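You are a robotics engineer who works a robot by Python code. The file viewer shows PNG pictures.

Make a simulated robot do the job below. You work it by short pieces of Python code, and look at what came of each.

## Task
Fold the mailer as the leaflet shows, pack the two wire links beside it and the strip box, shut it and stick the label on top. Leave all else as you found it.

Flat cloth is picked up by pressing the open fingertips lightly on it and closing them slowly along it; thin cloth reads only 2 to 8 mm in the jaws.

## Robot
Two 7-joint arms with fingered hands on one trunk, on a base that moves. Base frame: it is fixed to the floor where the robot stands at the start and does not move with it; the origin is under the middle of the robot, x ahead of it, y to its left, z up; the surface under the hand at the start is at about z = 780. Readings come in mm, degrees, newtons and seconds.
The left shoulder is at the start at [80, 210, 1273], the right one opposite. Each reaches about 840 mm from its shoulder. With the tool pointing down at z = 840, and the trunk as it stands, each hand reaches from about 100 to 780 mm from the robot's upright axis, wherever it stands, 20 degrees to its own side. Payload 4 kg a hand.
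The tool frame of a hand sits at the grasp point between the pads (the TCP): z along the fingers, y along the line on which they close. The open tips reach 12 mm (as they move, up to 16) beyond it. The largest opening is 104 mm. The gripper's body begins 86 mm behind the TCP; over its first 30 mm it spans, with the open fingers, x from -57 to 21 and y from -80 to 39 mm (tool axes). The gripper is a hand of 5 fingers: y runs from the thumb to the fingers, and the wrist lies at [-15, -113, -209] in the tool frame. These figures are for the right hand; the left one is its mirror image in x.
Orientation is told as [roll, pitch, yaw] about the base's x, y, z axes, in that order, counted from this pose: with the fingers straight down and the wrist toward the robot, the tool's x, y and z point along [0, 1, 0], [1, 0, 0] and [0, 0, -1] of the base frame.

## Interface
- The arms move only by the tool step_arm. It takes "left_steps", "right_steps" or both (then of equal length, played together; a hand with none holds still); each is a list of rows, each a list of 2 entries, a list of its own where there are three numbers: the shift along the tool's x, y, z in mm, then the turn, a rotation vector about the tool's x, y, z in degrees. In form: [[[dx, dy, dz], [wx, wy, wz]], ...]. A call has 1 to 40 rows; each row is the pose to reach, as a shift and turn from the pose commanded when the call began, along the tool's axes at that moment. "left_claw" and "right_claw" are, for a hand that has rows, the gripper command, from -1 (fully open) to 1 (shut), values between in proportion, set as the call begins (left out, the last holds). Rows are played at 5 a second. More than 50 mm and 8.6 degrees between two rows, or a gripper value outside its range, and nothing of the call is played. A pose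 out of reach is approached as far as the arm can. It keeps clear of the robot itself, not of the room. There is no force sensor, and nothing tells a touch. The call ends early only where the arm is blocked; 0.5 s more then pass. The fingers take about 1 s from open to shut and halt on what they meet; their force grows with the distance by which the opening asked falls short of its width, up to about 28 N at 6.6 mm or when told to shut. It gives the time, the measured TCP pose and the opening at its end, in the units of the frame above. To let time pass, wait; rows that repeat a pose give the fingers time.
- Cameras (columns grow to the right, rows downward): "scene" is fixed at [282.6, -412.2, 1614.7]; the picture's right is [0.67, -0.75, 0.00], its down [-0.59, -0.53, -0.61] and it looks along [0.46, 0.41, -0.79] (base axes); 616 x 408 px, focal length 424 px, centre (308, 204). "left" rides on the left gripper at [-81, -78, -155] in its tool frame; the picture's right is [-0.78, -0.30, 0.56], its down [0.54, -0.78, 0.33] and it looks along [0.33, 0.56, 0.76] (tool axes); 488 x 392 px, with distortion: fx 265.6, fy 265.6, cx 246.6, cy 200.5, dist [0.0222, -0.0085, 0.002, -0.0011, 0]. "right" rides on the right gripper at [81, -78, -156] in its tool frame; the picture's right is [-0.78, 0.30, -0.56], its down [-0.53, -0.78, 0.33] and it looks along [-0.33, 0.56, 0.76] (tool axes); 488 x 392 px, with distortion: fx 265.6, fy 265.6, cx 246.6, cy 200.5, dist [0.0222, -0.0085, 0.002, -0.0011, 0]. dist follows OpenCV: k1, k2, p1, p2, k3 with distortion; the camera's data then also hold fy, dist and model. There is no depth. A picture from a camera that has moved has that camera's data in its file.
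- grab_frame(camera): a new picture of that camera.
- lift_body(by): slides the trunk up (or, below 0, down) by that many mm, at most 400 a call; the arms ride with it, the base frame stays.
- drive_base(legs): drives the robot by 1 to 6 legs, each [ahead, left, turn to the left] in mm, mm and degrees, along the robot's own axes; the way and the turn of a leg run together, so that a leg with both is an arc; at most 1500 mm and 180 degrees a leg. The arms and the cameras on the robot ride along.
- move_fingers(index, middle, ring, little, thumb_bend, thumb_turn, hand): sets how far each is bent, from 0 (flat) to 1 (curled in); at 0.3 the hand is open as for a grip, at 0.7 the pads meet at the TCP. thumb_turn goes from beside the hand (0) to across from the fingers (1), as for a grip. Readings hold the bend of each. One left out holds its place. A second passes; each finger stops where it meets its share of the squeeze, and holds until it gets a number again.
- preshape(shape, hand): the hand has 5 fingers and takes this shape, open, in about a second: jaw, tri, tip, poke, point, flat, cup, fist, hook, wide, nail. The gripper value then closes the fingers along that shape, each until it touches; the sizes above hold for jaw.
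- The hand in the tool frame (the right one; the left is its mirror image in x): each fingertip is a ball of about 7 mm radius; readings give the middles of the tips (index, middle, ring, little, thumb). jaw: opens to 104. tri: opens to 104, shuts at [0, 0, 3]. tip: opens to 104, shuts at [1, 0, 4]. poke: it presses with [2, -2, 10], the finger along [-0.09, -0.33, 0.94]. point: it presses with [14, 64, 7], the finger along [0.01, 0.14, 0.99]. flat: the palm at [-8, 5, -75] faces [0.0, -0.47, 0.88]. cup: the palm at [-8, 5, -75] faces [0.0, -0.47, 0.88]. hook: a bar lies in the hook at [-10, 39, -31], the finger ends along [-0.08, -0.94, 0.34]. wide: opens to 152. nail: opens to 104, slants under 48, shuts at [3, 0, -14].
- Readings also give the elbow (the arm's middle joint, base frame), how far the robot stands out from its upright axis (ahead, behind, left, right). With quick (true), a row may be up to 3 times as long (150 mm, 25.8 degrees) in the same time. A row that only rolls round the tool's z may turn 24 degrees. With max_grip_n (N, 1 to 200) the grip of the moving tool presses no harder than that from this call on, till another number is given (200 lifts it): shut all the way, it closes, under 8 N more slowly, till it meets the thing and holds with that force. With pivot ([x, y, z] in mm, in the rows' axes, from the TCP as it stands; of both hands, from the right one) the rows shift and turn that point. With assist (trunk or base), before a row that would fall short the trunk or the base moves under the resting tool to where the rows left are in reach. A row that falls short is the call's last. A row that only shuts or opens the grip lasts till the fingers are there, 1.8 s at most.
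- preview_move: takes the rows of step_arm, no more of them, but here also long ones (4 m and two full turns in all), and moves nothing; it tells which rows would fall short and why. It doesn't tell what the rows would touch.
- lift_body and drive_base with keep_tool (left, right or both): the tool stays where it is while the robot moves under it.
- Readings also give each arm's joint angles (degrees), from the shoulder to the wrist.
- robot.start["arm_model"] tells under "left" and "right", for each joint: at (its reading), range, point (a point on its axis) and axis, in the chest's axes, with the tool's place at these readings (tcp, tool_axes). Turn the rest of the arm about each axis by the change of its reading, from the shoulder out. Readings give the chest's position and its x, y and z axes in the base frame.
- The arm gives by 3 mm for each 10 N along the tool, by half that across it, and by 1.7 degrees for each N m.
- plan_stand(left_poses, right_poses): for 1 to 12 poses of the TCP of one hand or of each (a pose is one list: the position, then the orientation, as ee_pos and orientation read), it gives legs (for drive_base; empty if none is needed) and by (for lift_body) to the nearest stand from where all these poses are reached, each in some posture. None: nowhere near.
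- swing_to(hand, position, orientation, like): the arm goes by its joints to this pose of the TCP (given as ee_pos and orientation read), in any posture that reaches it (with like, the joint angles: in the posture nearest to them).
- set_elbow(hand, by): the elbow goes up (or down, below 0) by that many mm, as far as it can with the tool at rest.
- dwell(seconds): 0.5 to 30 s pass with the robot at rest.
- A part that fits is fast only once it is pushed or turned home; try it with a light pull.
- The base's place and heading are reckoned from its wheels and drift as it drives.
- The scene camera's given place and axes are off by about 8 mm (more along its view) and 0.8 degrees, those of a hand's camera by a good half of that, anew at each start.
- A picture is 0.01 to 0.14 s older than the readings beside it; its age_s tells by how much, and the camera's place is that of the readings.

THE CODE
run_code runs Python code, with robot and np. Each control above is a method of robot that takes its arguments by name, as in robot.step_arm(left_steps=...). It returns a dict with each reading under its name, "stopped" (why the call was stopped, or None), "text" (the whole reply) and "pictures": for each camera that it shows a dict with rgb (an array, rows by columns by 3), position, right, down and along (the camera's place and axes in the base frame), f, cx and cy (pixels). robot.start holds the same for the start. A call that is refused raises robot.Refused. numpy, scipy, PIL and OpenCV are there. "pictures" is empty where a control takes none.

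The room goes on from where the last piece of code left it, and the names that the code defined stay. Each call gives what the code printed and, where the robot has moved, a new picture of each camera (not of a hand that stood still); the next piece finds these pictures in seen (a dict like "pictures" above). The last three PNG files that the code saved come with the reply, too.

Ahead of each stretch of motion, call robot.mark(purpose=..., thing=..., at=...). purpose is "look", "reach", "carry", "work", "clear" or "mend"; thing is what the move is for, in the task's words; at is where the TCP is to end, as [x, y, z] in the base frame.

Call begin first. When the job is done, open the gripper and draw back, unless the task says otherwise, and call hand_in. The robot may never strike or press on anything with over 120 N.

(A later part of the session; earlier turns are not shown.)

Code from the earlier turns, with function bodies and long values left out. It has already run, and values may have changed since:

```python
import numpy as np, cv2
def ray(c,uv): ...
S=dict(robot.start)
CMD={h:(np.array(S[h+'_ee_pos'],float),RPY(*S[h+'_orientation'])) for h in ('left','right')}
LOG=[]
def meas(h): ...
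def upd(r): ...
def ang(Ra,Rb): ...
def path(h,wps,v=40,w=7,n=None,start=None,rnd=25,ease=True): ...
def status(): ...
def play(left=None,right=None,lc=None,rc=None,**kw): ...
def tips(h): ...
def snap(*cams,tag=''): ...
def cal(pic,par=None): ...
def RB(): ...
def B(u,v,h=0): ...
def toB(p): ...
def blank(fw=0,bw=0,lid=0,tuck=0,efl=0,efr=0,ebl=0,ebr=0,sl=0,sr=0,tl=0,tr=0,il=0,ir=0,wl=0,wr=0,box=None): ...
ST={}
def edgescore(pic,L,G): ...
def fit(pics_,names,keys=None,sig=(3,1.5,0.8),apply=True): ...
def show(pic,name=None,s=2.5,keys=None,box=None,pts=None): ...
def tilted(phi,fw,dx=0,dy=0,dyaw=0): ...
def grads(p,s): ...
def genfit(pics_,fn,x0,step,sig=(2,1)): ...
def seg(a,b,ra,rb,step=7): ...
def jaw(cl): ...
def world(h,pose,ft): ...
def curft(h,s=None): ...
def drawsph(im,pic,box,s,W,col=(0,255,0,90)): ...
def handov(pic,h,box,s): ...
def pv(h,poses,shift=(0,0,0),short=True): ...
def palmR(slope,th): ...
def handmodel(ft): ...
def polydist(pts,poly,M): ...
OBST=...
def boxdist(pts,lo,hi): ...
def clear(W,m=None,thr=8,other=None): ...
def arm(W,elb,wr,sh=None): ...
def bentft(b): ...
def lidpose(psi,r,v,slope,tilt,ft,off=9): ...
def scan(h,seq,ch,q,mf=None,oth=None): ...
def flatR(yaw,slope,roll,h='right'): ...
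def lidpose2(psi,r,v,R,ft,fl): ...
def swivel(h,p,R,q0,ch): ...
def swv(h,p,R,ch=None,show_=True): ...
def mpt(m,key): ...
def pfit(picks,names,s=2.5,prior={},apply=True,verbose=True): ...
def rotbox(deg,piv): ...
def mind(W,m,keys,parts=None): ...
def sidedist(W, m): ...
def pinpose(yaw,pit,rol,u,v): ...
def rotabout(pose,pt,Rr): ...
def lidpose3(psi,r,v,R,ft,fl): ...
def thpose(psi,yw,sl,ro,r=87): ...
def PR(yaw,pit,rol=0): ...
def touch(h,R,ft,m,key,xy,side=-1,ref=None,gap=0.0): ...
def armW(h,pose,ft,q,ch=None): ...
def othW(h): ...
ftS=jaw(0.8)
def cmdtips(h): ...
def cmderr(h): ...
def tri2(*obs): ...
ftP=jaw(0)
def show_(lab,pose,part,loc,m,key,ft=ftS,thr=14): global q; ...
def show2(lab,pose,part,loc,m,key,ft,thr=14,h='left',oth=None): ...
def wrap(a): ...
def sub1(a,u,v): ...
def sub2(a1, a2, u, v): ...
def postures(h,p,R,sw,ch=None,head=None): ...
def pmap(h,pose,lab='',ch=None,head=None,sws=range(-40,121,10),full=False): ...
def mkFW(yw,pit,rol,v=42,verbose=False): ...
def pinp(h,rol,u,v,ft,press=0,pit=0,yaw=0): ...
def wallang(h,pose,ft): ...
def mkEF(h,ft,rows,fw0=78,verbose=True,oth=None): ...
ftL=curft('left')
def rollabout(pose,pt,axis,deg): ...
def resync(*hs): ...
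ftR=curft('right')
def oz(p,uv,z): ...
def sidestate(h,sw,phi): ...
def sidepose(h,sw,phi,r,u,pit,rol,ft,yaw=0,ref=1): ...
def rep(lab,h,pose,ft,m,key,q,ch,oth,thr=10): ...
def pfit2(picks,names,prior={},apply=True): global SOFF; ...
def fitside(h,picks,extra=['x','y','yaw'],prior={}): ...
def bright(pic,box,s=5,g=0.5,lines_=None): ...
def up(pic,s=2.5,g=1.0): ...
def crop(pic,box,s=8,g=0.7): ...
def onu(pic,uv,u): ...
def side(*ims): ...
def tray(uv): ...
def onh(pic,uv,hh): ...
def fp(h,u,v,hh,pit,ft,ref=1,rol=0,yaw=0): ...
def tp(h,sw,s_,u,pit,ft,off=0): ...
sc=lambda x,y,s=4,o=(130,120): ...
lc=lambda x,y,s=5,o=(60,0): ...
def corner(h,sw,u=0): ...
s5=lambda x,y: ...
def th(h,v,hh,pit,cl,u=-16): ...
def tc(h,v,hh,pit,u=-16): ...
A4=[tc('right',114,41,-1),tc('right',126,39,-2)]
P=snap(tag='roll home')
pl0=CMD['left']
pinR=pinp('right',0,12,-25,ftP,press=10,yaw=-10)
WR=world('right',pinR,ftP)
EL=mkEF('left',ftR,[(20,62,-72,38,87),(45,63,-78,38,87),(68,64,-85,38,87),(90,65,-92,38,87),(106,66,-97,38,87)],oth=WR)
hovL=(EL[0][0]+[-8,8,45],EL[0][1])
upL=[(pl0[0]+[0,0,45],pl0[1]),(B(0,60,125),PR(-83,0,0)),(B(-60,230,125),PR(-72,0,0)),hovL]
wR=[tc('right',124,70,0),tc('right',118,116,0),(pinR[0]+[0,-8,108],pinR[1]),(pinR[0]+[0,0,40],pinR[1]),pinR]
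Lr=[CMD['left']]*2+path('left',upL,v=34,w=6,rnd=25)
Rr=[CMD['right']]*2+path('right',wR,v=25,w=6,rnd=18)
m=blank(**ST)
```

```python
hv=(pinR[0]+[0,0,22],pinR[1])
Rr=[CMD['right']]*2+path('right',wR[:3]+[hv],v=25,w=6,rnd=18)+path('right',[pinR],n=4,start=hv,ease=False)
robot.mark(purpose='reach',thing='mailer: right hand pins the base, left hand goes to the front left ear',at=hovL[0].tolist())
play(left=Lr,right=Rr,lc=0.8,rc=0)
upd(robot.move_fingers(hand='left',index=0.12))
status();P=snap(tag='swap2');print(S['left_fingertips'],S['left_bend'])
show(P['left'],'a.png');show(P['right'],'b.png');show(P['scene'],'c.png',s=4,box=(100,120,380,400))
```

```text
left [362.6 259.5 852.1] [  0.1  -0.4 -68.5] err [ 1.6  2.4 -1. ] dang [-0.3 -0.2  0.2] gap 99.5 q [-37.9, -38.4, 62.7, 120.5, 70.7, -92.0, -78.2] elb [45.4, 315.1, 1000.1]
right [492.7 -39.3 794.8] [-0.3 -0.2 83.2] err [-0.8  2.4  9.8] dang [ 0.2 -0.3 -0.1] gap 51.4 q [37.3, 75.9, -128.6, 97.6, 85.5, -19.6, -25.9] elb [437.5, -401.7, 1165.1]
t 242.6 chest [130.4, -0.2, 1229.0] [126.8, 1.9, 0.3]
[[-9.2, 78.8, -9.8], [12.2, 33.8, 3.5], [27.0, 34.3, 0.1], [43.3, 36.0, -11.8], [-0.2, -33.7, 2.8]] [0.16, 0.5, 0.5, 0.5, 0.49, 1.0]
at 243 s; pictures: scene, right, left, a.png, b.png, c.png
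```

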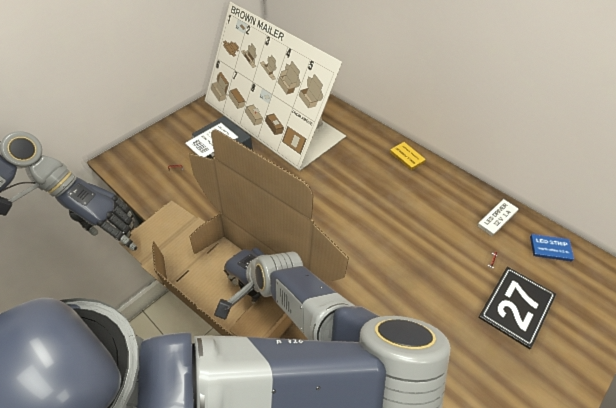

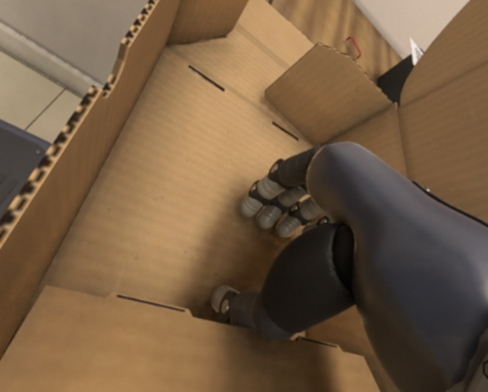

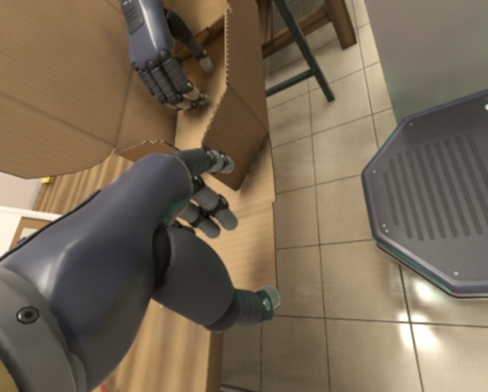

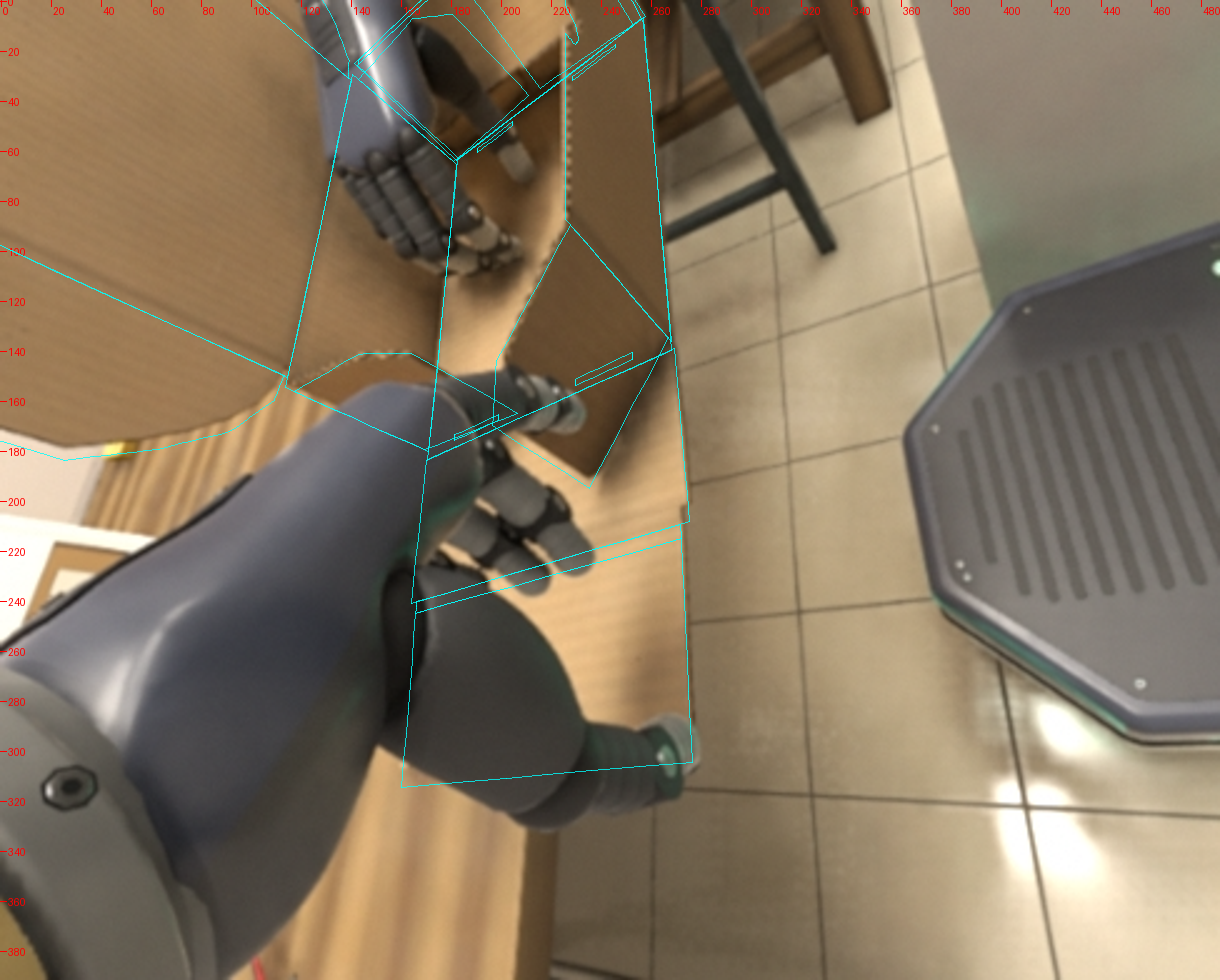

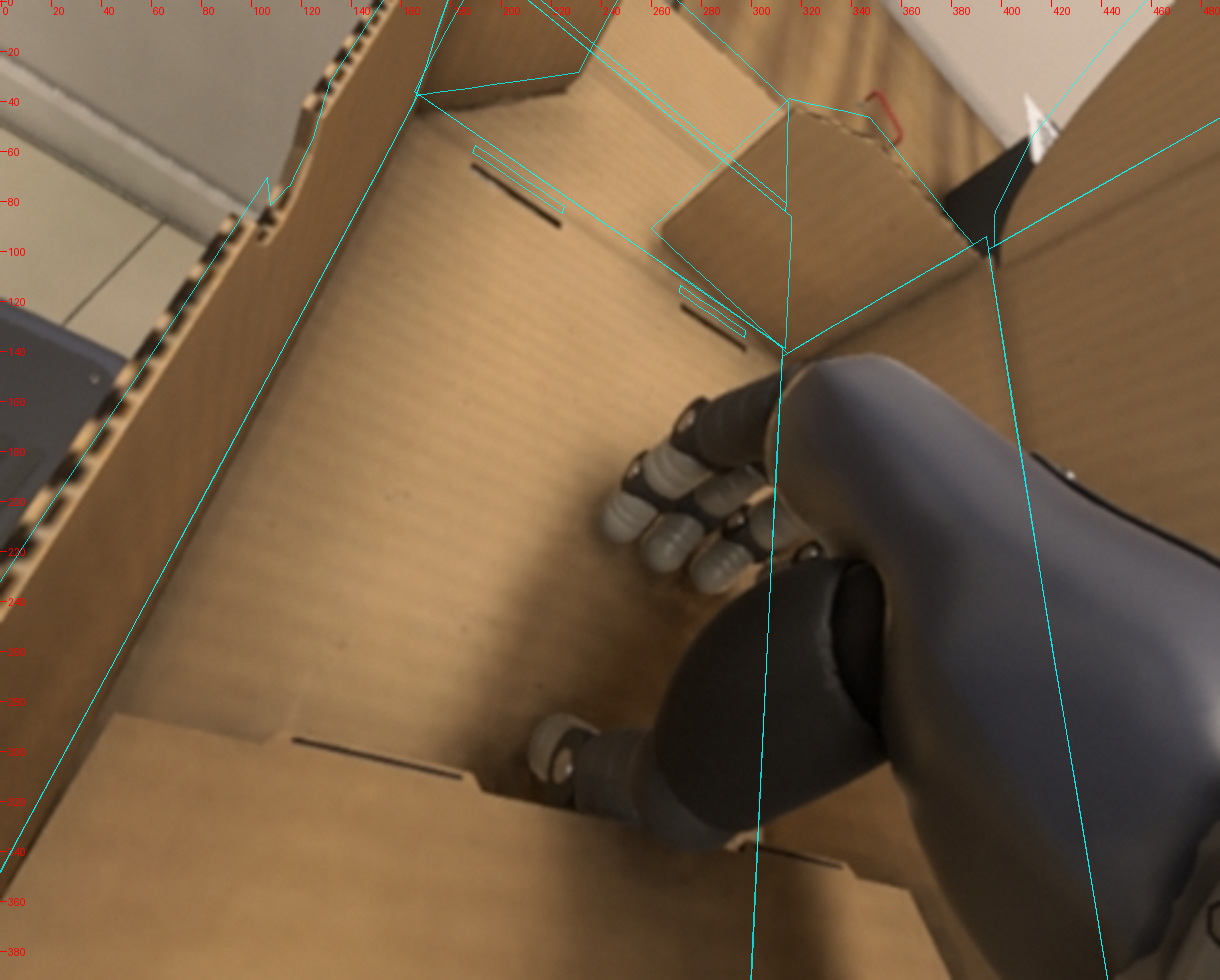

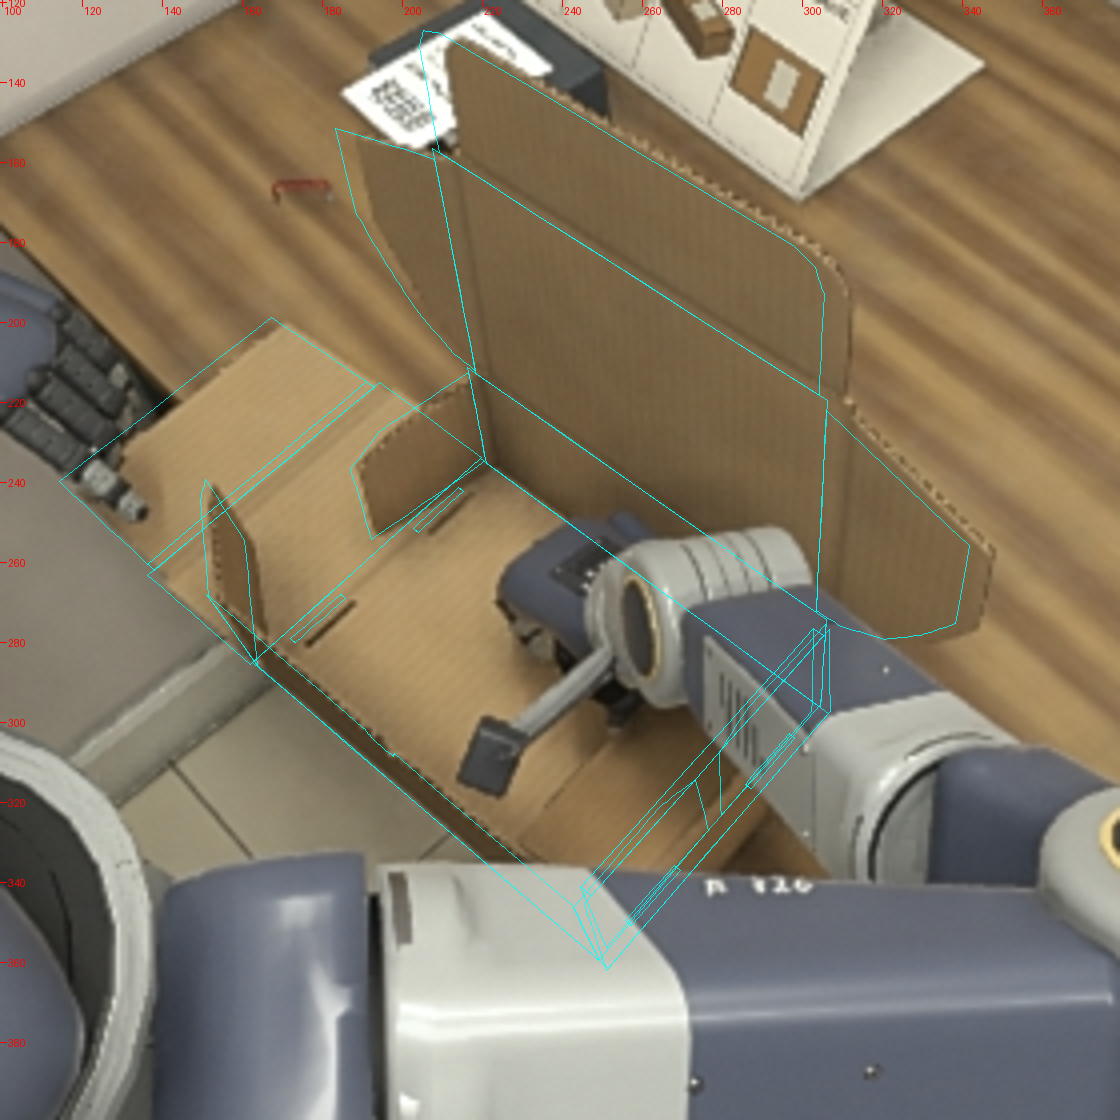

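```python
crop(P['right'],(60,260,380,392),4,0.7).save('a.png')
ph=[p for p in LOG if p['tag']=='roll home']
phl=[p for p in ph if p['cam']=='left'][0];phr=[p for p in ph if p['cam']=='right'][0]
crop(phl,(170,40,320,170),9,0.45).save('b.png')
crop(phr,(120,140,260,260),9,0.55).save('c.png')
```

```text
at 243 s; pictures: a.png, b.png, c.png
```

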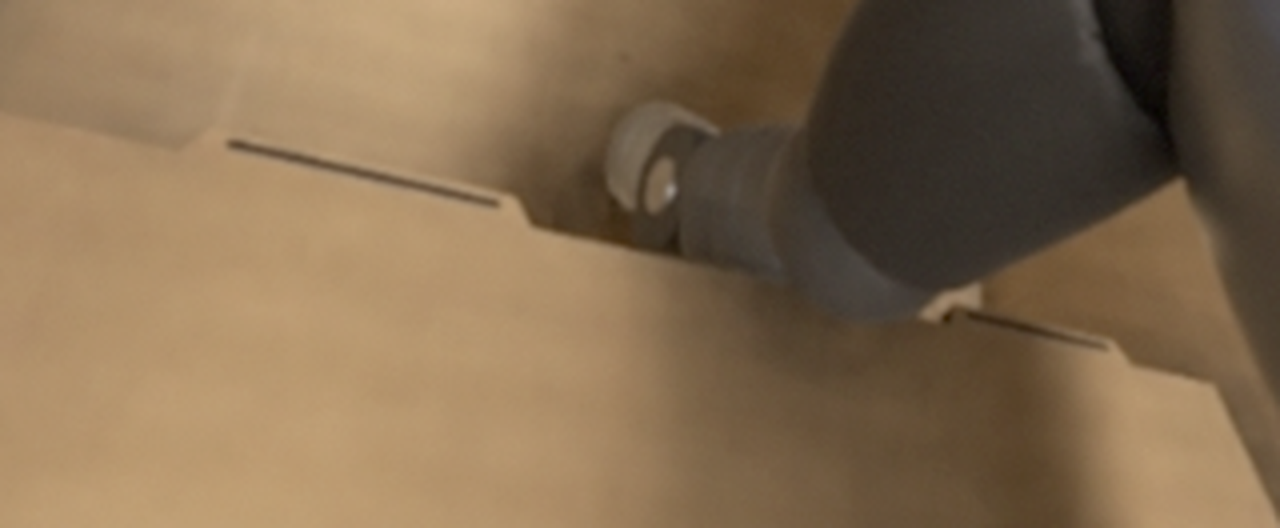

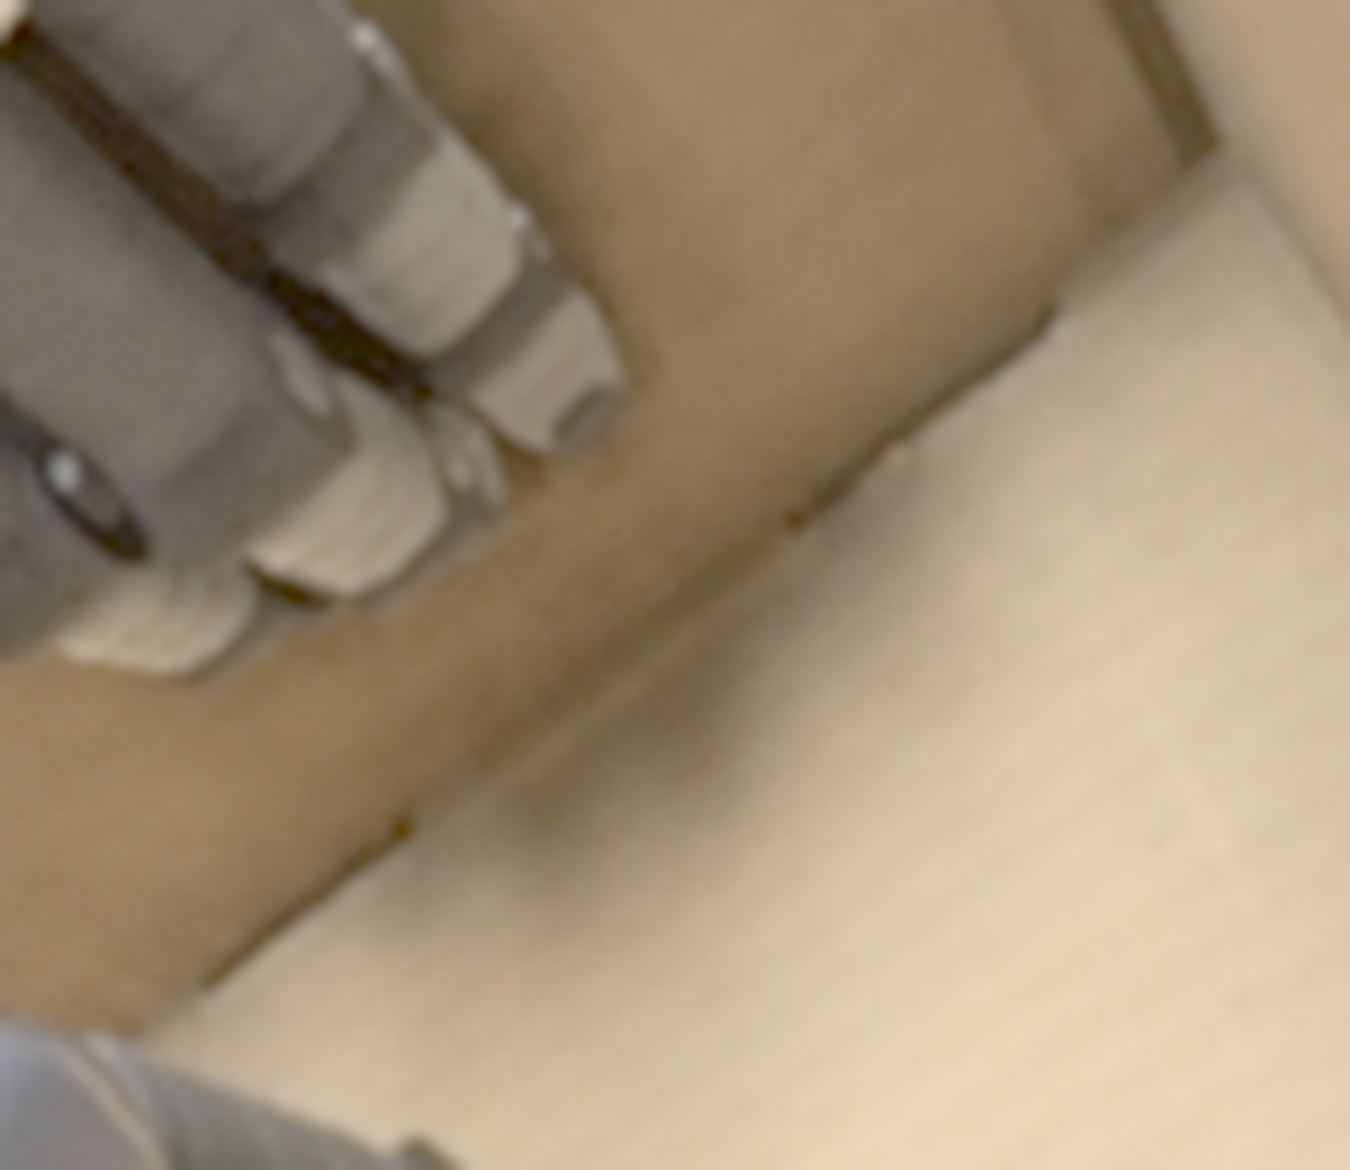

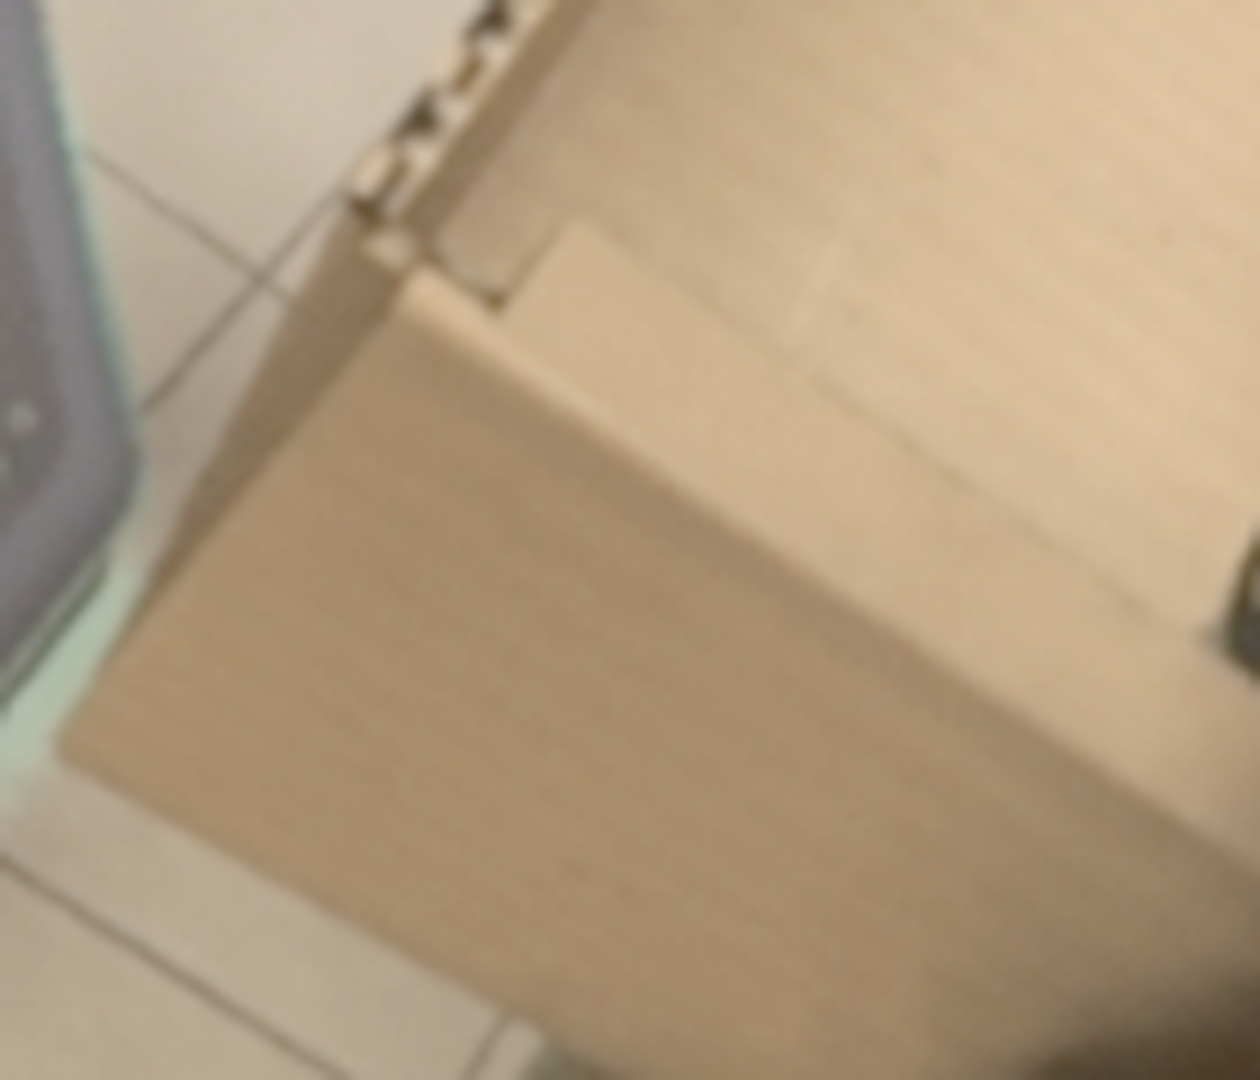

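```python
print(toB(cal(phr)['position']))
for n,uv,u in (('wall bot',(55,745),-87.5),('wall top out',(400,300),-87.5),('wall top in',(425,268),-87.5),('strip0',(503,320),-80),('strip1',(585,220),-80),('strip0',(503,320),-83),('strip1',(585,220),-83),('fw top end',(350,195),-90)):
    print(n,u,np.round(onu(phr,np.array(uv)/9+[120,140]-np.array([.5,.5]),u),1))
# far and near long edges of the strip
pc=cal(phr);ob=toB(pc['position'])
def plane(a,b):
    da=ray(pc,np.array(a)/9+[120,140]-np.array([.5,.5]))@RB();db=ray(pc,np.array(b)/9+[120,140]-np.array([.5,.5]))@RB();n=np.cross(da,db);return n/np.linalg.norm(n)
for n,a,b in (('outer top edge',(400,305),(1260,880)),('inner edge',(585,220),(1190,640))):
    nn=plane(a,b);print(n,nn,[ (hh,round(ob[1]-nn[2]*(hh-ob[2])/nn[1],1)) for hh in (88,91,94)])
for n,uv,hh in (('slotF a',(1050,320),1.5),('slotF b',(795,522),1.5),('slotB a',(402,830),1.5),('slotB b',(205,988),1.5),('edge',(600,668),1.5),('edge',(600,668),4),('corner',(1218,150),4)):
    print(n,hh,np.round(onh(phl,np.array(uv)/9+[170,40]-np.array([.5,.5]),hh),1))
up(P['right'],2.5,0.6).save('a.png');crop(P['left'],(100,0,300,200),6,0.5).save('b.png')
```

```text
[ -92.26 -189.59  194.88]
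wall bot -87.5 [ -87.5 -133.1   10.9]
wall top out -87.5 [ -87.5 -124.9   79.3]
wall top in -87.5 [ -87.5 -124.6   83. ]
strip0 -80 [ -80.  -104.9   49. ]
strip1 -80 [ -80.  -102.3   61.1]
strip0 -83 [ -83.  -125.6   84.7]
strip1 -83 [ -83.  -123.7   93.9]
fw top end -90 [ -90.  -851.9 1314.7]
outer top edge [-0.01 -0.87 -0.49] [(88, np.float64(-129.9)), (91, np.float64(-131.6)), (94, np.float64(-133.3))]
inner edge [-0.01 -0.84 -0.55] [(88, np.float64(-119.8)), (91, np.float64(-121.8)), (94, np.float64(-123.7))]
slotF a 1.5 [ -63.1 -118.1    1.5]
slotF b 1.5 [ -30.2 -118.5    1.5]
slotB a 1.5 [  27.8 -119.6    1.5]
slotB b 1.5 [  61.  -119.6    1.5]
edge 1.5 [  -2.9 -120.     1.5]
edge 4 [  -3.9 -116.7    4. ]
corner 4 [ -84.7 -119.1    4. ]
at 243 s; pictures: a.png, b.png
```

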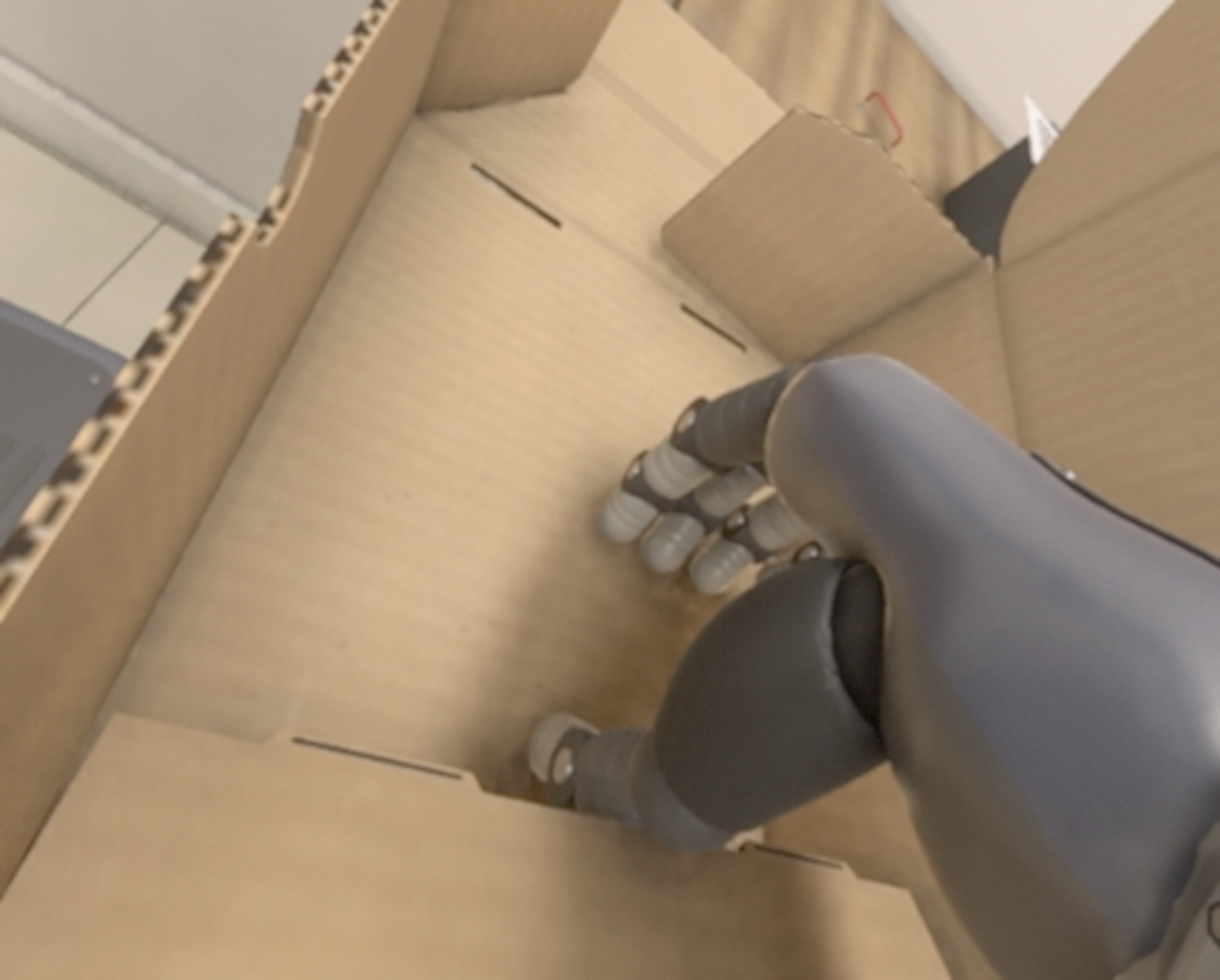

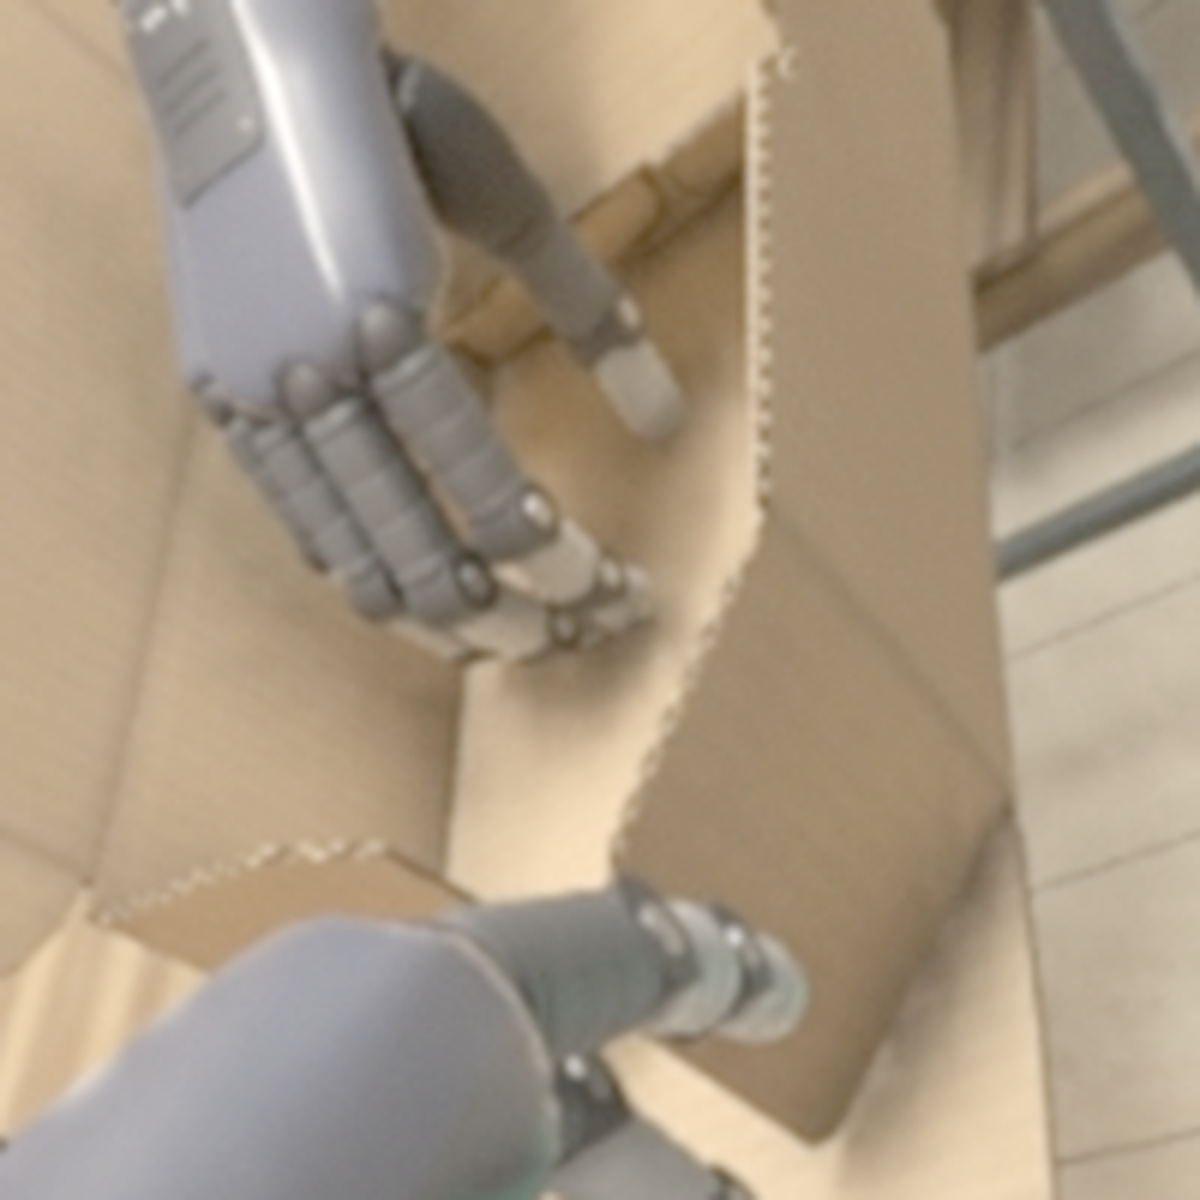

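```python
def getp(tag,cam): return [p for p in LOG if p['tag']==tag and p['cam']==cam][-1]
side(*[crop(getp(t,'left'),(88,85,138,135),12,0.6) for t in ('roll146','roll home')]).save('a.png')
side(*[crop(getp(t,'left'),(175,0,225,35),12,0.6) for t in ('roll146','roll home')]).save('b.png')
side(*[crop(getp(t,'scene'),(232,325,262,365),14,0.7) for t in ('roll120','roll146','roll home')]).save('c.png')
```

```text
at 243 s; pictures: a.png, b.png, c.png
```

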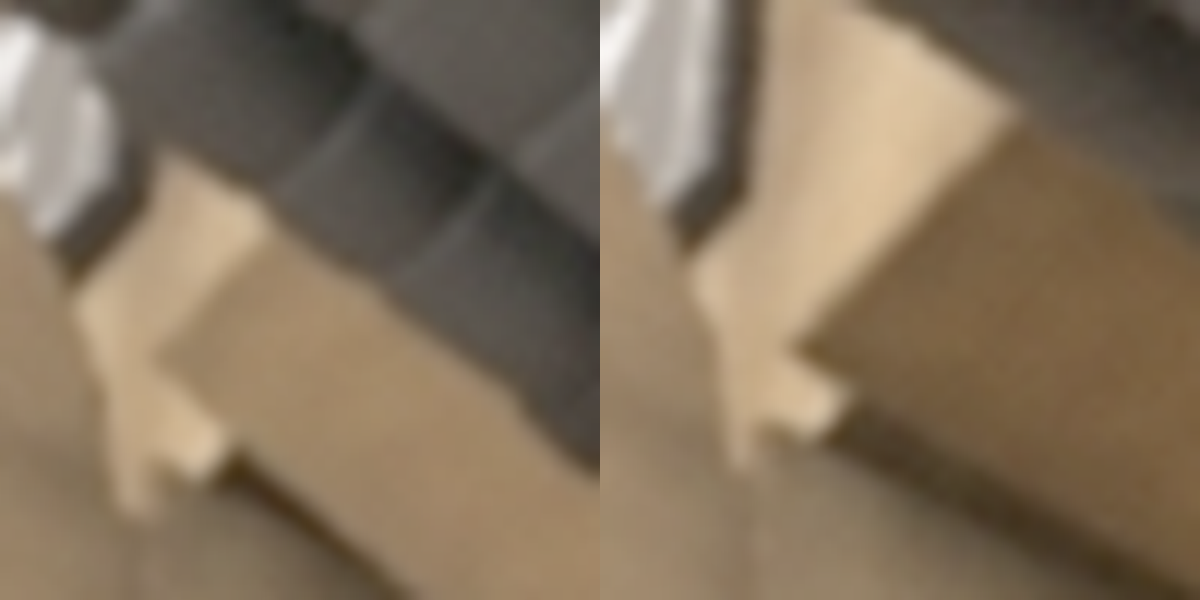

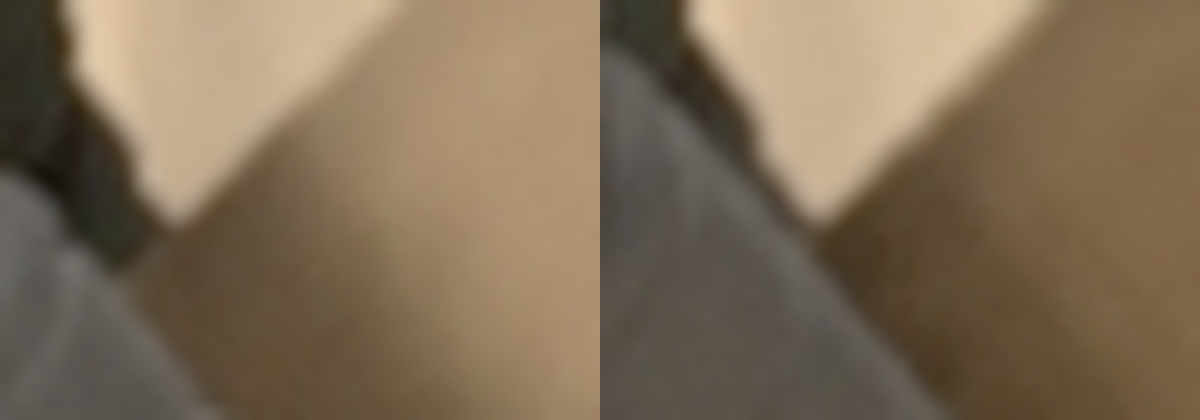

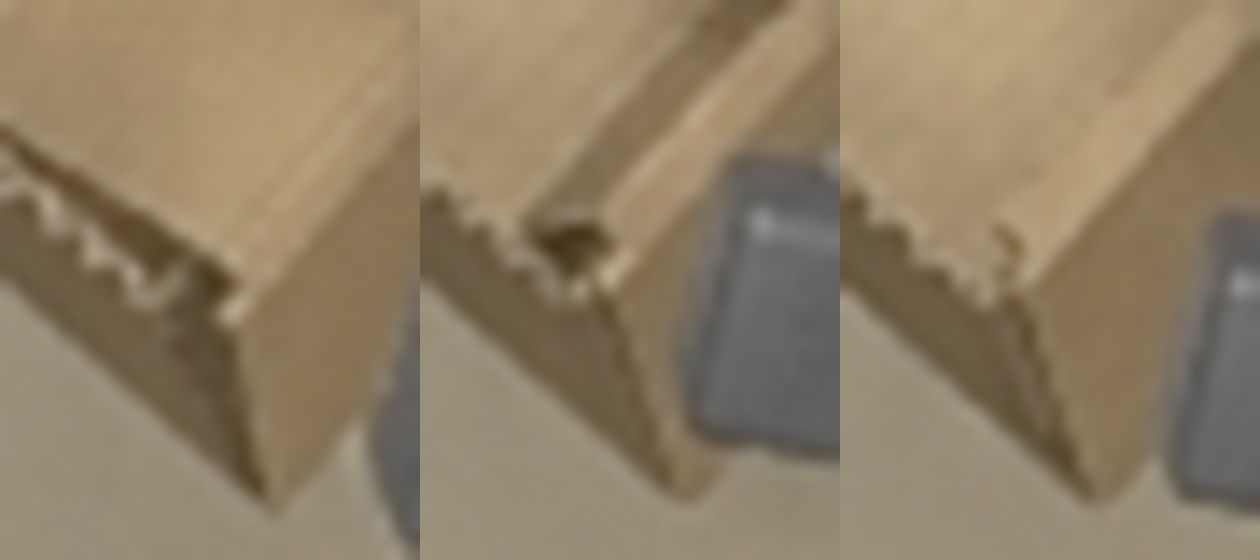

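```python
def onv(pic,uv,v):
    pc=cal(pic);ob=toB(pc['position']);db=ray(pc,np.array(uv,float))@RB();return ob+db*(v-ob[1])/db[1]
for v in (-118,-120):
    print(v,'flap top back',np.round(onv(phl,(88+195/12-.5,85+350/12-.5),v),1),'top mid',np.round(onv(phl,(175+220/12-.5,235/12-.5),v),1),np.round(onv(phl,(175+455/12-.5,0-.5),v),1),'ear root top',np.round(onv(phl,(88+243/12-.5,85+400/12-.5),v-3),1),
      'edge',np.round(onv(phl,np.array((600,668))/9+[170,40]-np.array([.5,.5]),v),1),'corner',np.round(onv(phl,np.array((1218,150))/9+[170,40]-np.array([.5,.5]),v),1))
# present state
ST.update(sr=82,tr=65,ir=70)
s4=lambda x,y:sc(x,y,4,(100,120))
picks=[(P['right'],{('ir',1):(115,713),('ir',2):(907,888),('slot1-1',1):(472,167),('slot1-1',0):(560,228),('slot11',0):(682,307),('slot11',1):(745,351),('fw',8):(416,113),('efl',1):(575,88),('ebl',1):(660,235),('ebl',2):(795,106),('bw',2):(992,260),('fw',4):(262,243)}),
(P['left'],{('fw',7):(570,218),('fw',8):(672,337),('efl',1):(592,478),('efl',3):(503,360),('bw',2):(288,377)}),
(P['scene'],{('slot1-1',1):s4(304,646),('slot1-1',0):s4(355,602),('slot11',0):s4(430,533),('slot11',1):s4(474,494),('lid',1):s4(845,395),('lid',2):s4(458,155),('wr',5):s4(993,550),('fw',7):s4(218,600)})]
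pfit2(picks,['x','y','yaw','sr','tr','ir','fw','bw','efl','ebl'],prior={'tr':10,'ir':10,'sr':20})
show(P['right'],'a.png');show(P['scene'],'c.png',s=4,box=(100,120,380,400))
print(np.round([toB(t) for t in tips('right')]));m=blank(**ST)
for k in ('sr','ir'): print(k,np.round([toB(p) for p in m[k][:-1]]).tolist())
```

```text
-118 flap top back [  78.9 -118.    91. ] top mid [ -32.1 -118.    90.8] [ -50.8 -118.    90.2] ear root top [  82.7 -121.    85.2] edge [  -3.5 -118.     3. ] corner [ -84.6 -118.     4.8]
-120 flap top back [  80.2 -120.    90.3] top mid [ -31.7 -120.    90.1] [ -50.7 -120.    89.4] ear root top [  84.1 -123.    84.5] edge [  -2.9 -120.     1.5] corner [ -84.8 -120.     3.3]
c [478.23 -24.77 782.5 ] yaw 3.1 tilt [0 0] scene off [1.5 0.5] {'fw': 85.8, 'bw': 85.7, 'lid': 0.0, 'wr': 1.0, 'ebr': 90.0, 'efl': 33.0, 'ebl': 80.5, 'efr': 90.0, 'sr': 80.0, 'tr': 60.9, 'ir': 65.9}
rms 2.33 [('right', ('efl', 1), [-0.2, -4.5]), ('right', ('fw', 4), [1.3, -12.2]), ('left', ('fw', 7), [-1.1, -4.8]), ('left', ('fw', 8), [-1.5, -2.5]), ('left', ('efl', 3), [-1.1, -5.9])]
[[ 13.  18.   8.]
 [ 30.  15.   8.]
 [ 48.  13.  13.]
 [ 62.  12.  24.]
 [  8. -49.   9.]]
sr [[-87.0, -133.0, 0.0], [-87.0, -149.0, 89.0], [88.0, -149.0, 89.0], [87.0, -133.0, 0.0]]
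ir [[-83.0, -144.0, 93.0], [-80.0, -66.0, 54.0], [80.0, -66.0, 54.0], [83.0, -144.0, 93.0]]
at 243 s; pictures: a.png, c.png
```

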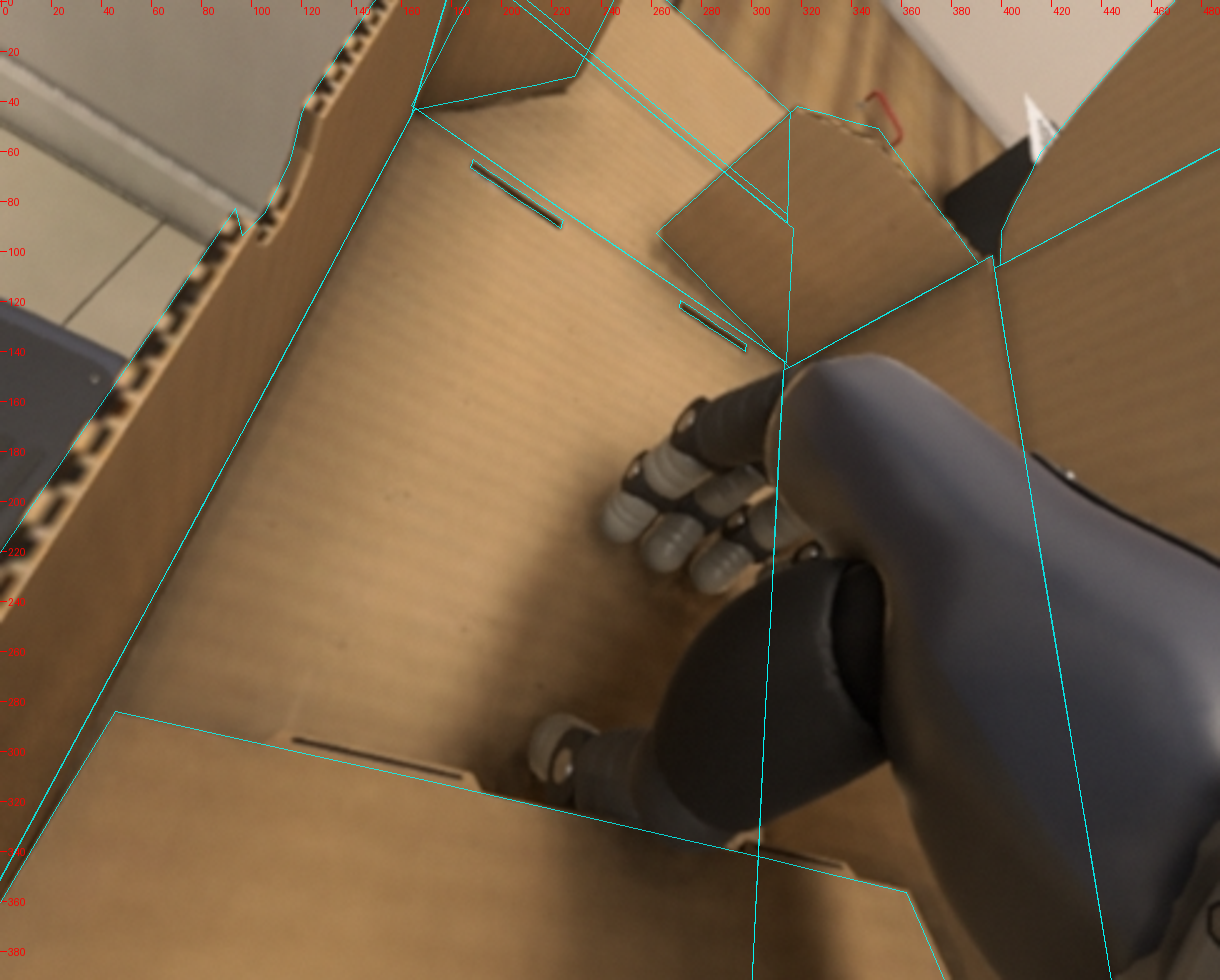

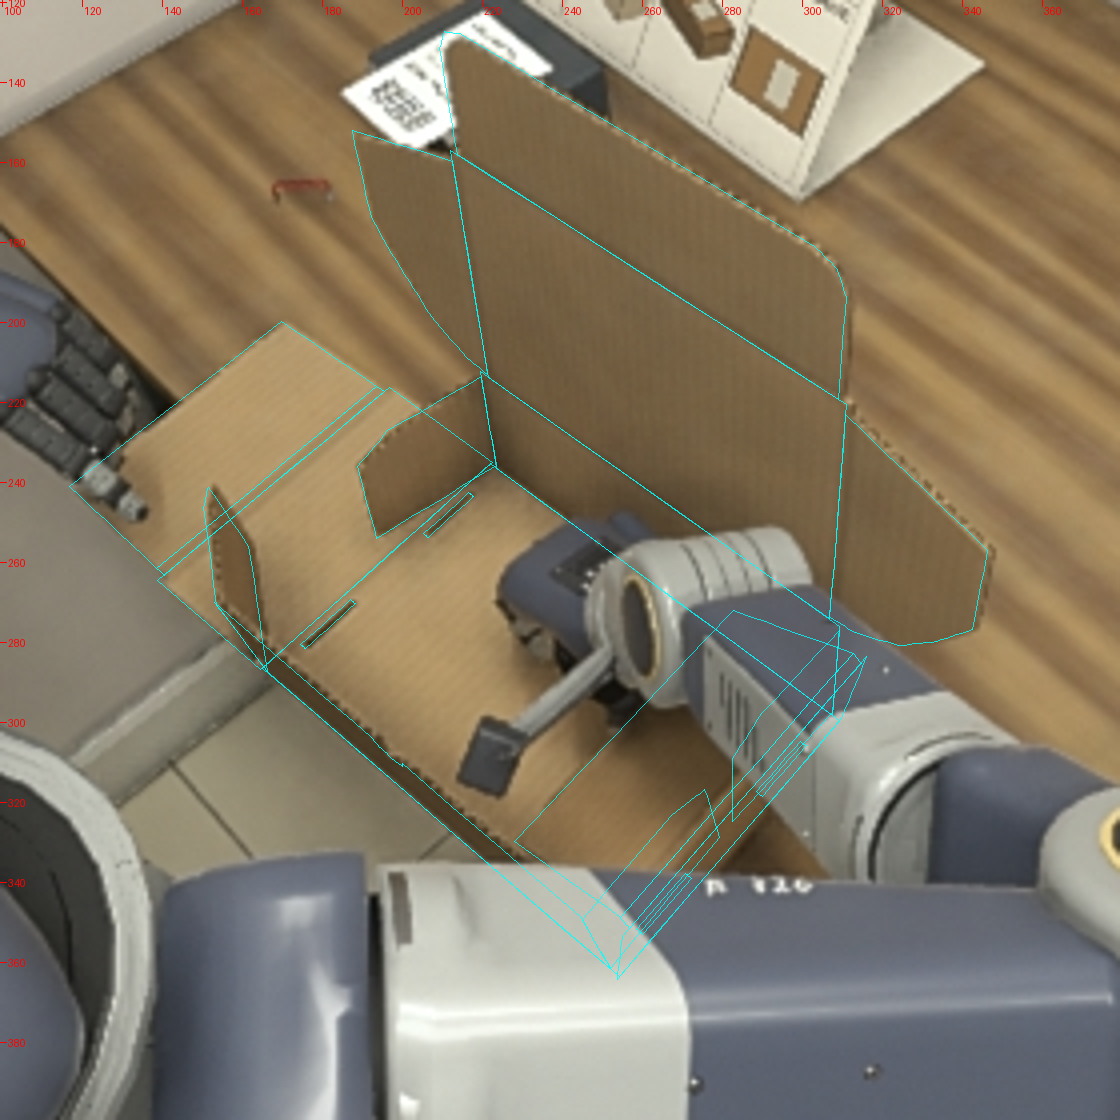

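```python
ST.update(fw=86.5)
ftI=curft('left').copy();ftI[0]=[9,84,-12.5]
WR=world('right',meas('right'),curft('right'))
EL=mkEF('left',ftI,[(22,62,-72,38,86.5),(45,63,-78,38,86.5),(68,64,-85,38,86.5),(90,65,-92,38,86.5),(106,66,-97,38,86.5)],oth=WR)
rows=path('left',EL,v=16,w=5,rnd=10)
t=pv('left',rows);print(t,len(rows))
if 'every row' in t:
    robot.mark(purpose='work',thing='mailer: fold the front left ear in',at=EL[-1][0].tolist())
    play(left=rows)
    status();P=snap(tag='efl again');print(S['left_fingertips'])
    ST.update(efl=110)
    show(P['left'],'a.png');show(P['right'],'b.png');show(P['scene'],'c.png',s=4,box=(100,120,380,400))
```

```text
efl22 [373. 241. 809.] index [-38.  62.  -8.] next 8 wr [ 347.  352. 1018.] 
efl45 [406. 234. 810.] index [-38.  63.  -9.] next 15 wr [ 391.  347. 1019.] 
efl68 [434. 217. 811.] index [-38.  64.  -8.] next 21 wr [ 433.  331. 1020.] 
efl90 [455. 194. 812.] index [-38.  65.  -9.] next 26 wr [ 468.  307. 1021.] 
efl106 [464. 175. 812.] index [-38.  66.  -9.] next 30 wr [ 486.  286. 1021.] middle-ebl -0, ring-ebl -4
every row is in reach 13
left [465.2 175.1 812.4] [  0.3   0.  -93.9] err [1.4 0.4 0.5] dang [-0.  -0.3 -0. ] gap 98.2 q [-93.2, -22.9, 90.8, 100.6, 60.5, -96.3, -82.2] elb [195.2, 325.9, 952.9]
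right [492.7 -38.5 795.1] [-0.1 -0.2 83.4] err [-0.8  3.2 10.1] dang [ 0.2 -0.1  0.1] gap 51.4 q [37.3, 75.9, -128.5, 97.7, 85.7, -19.7, -26.2] elb [437.5, -401.7, 1165.1]
t 245.7 chest [131.3, -0.4, 1227.7] [126.8, 1.9, 0.3]
[[-9.4, 78.0, -8.2], [12.2, 33.8, 3.5], [27.0, 34.3, 0.1], [43.3, 36.0, -11.8], [-0.2, -33.7, 2.8]]
at 246 s; pictures: scene, left, a.png, b.png, c.png
```

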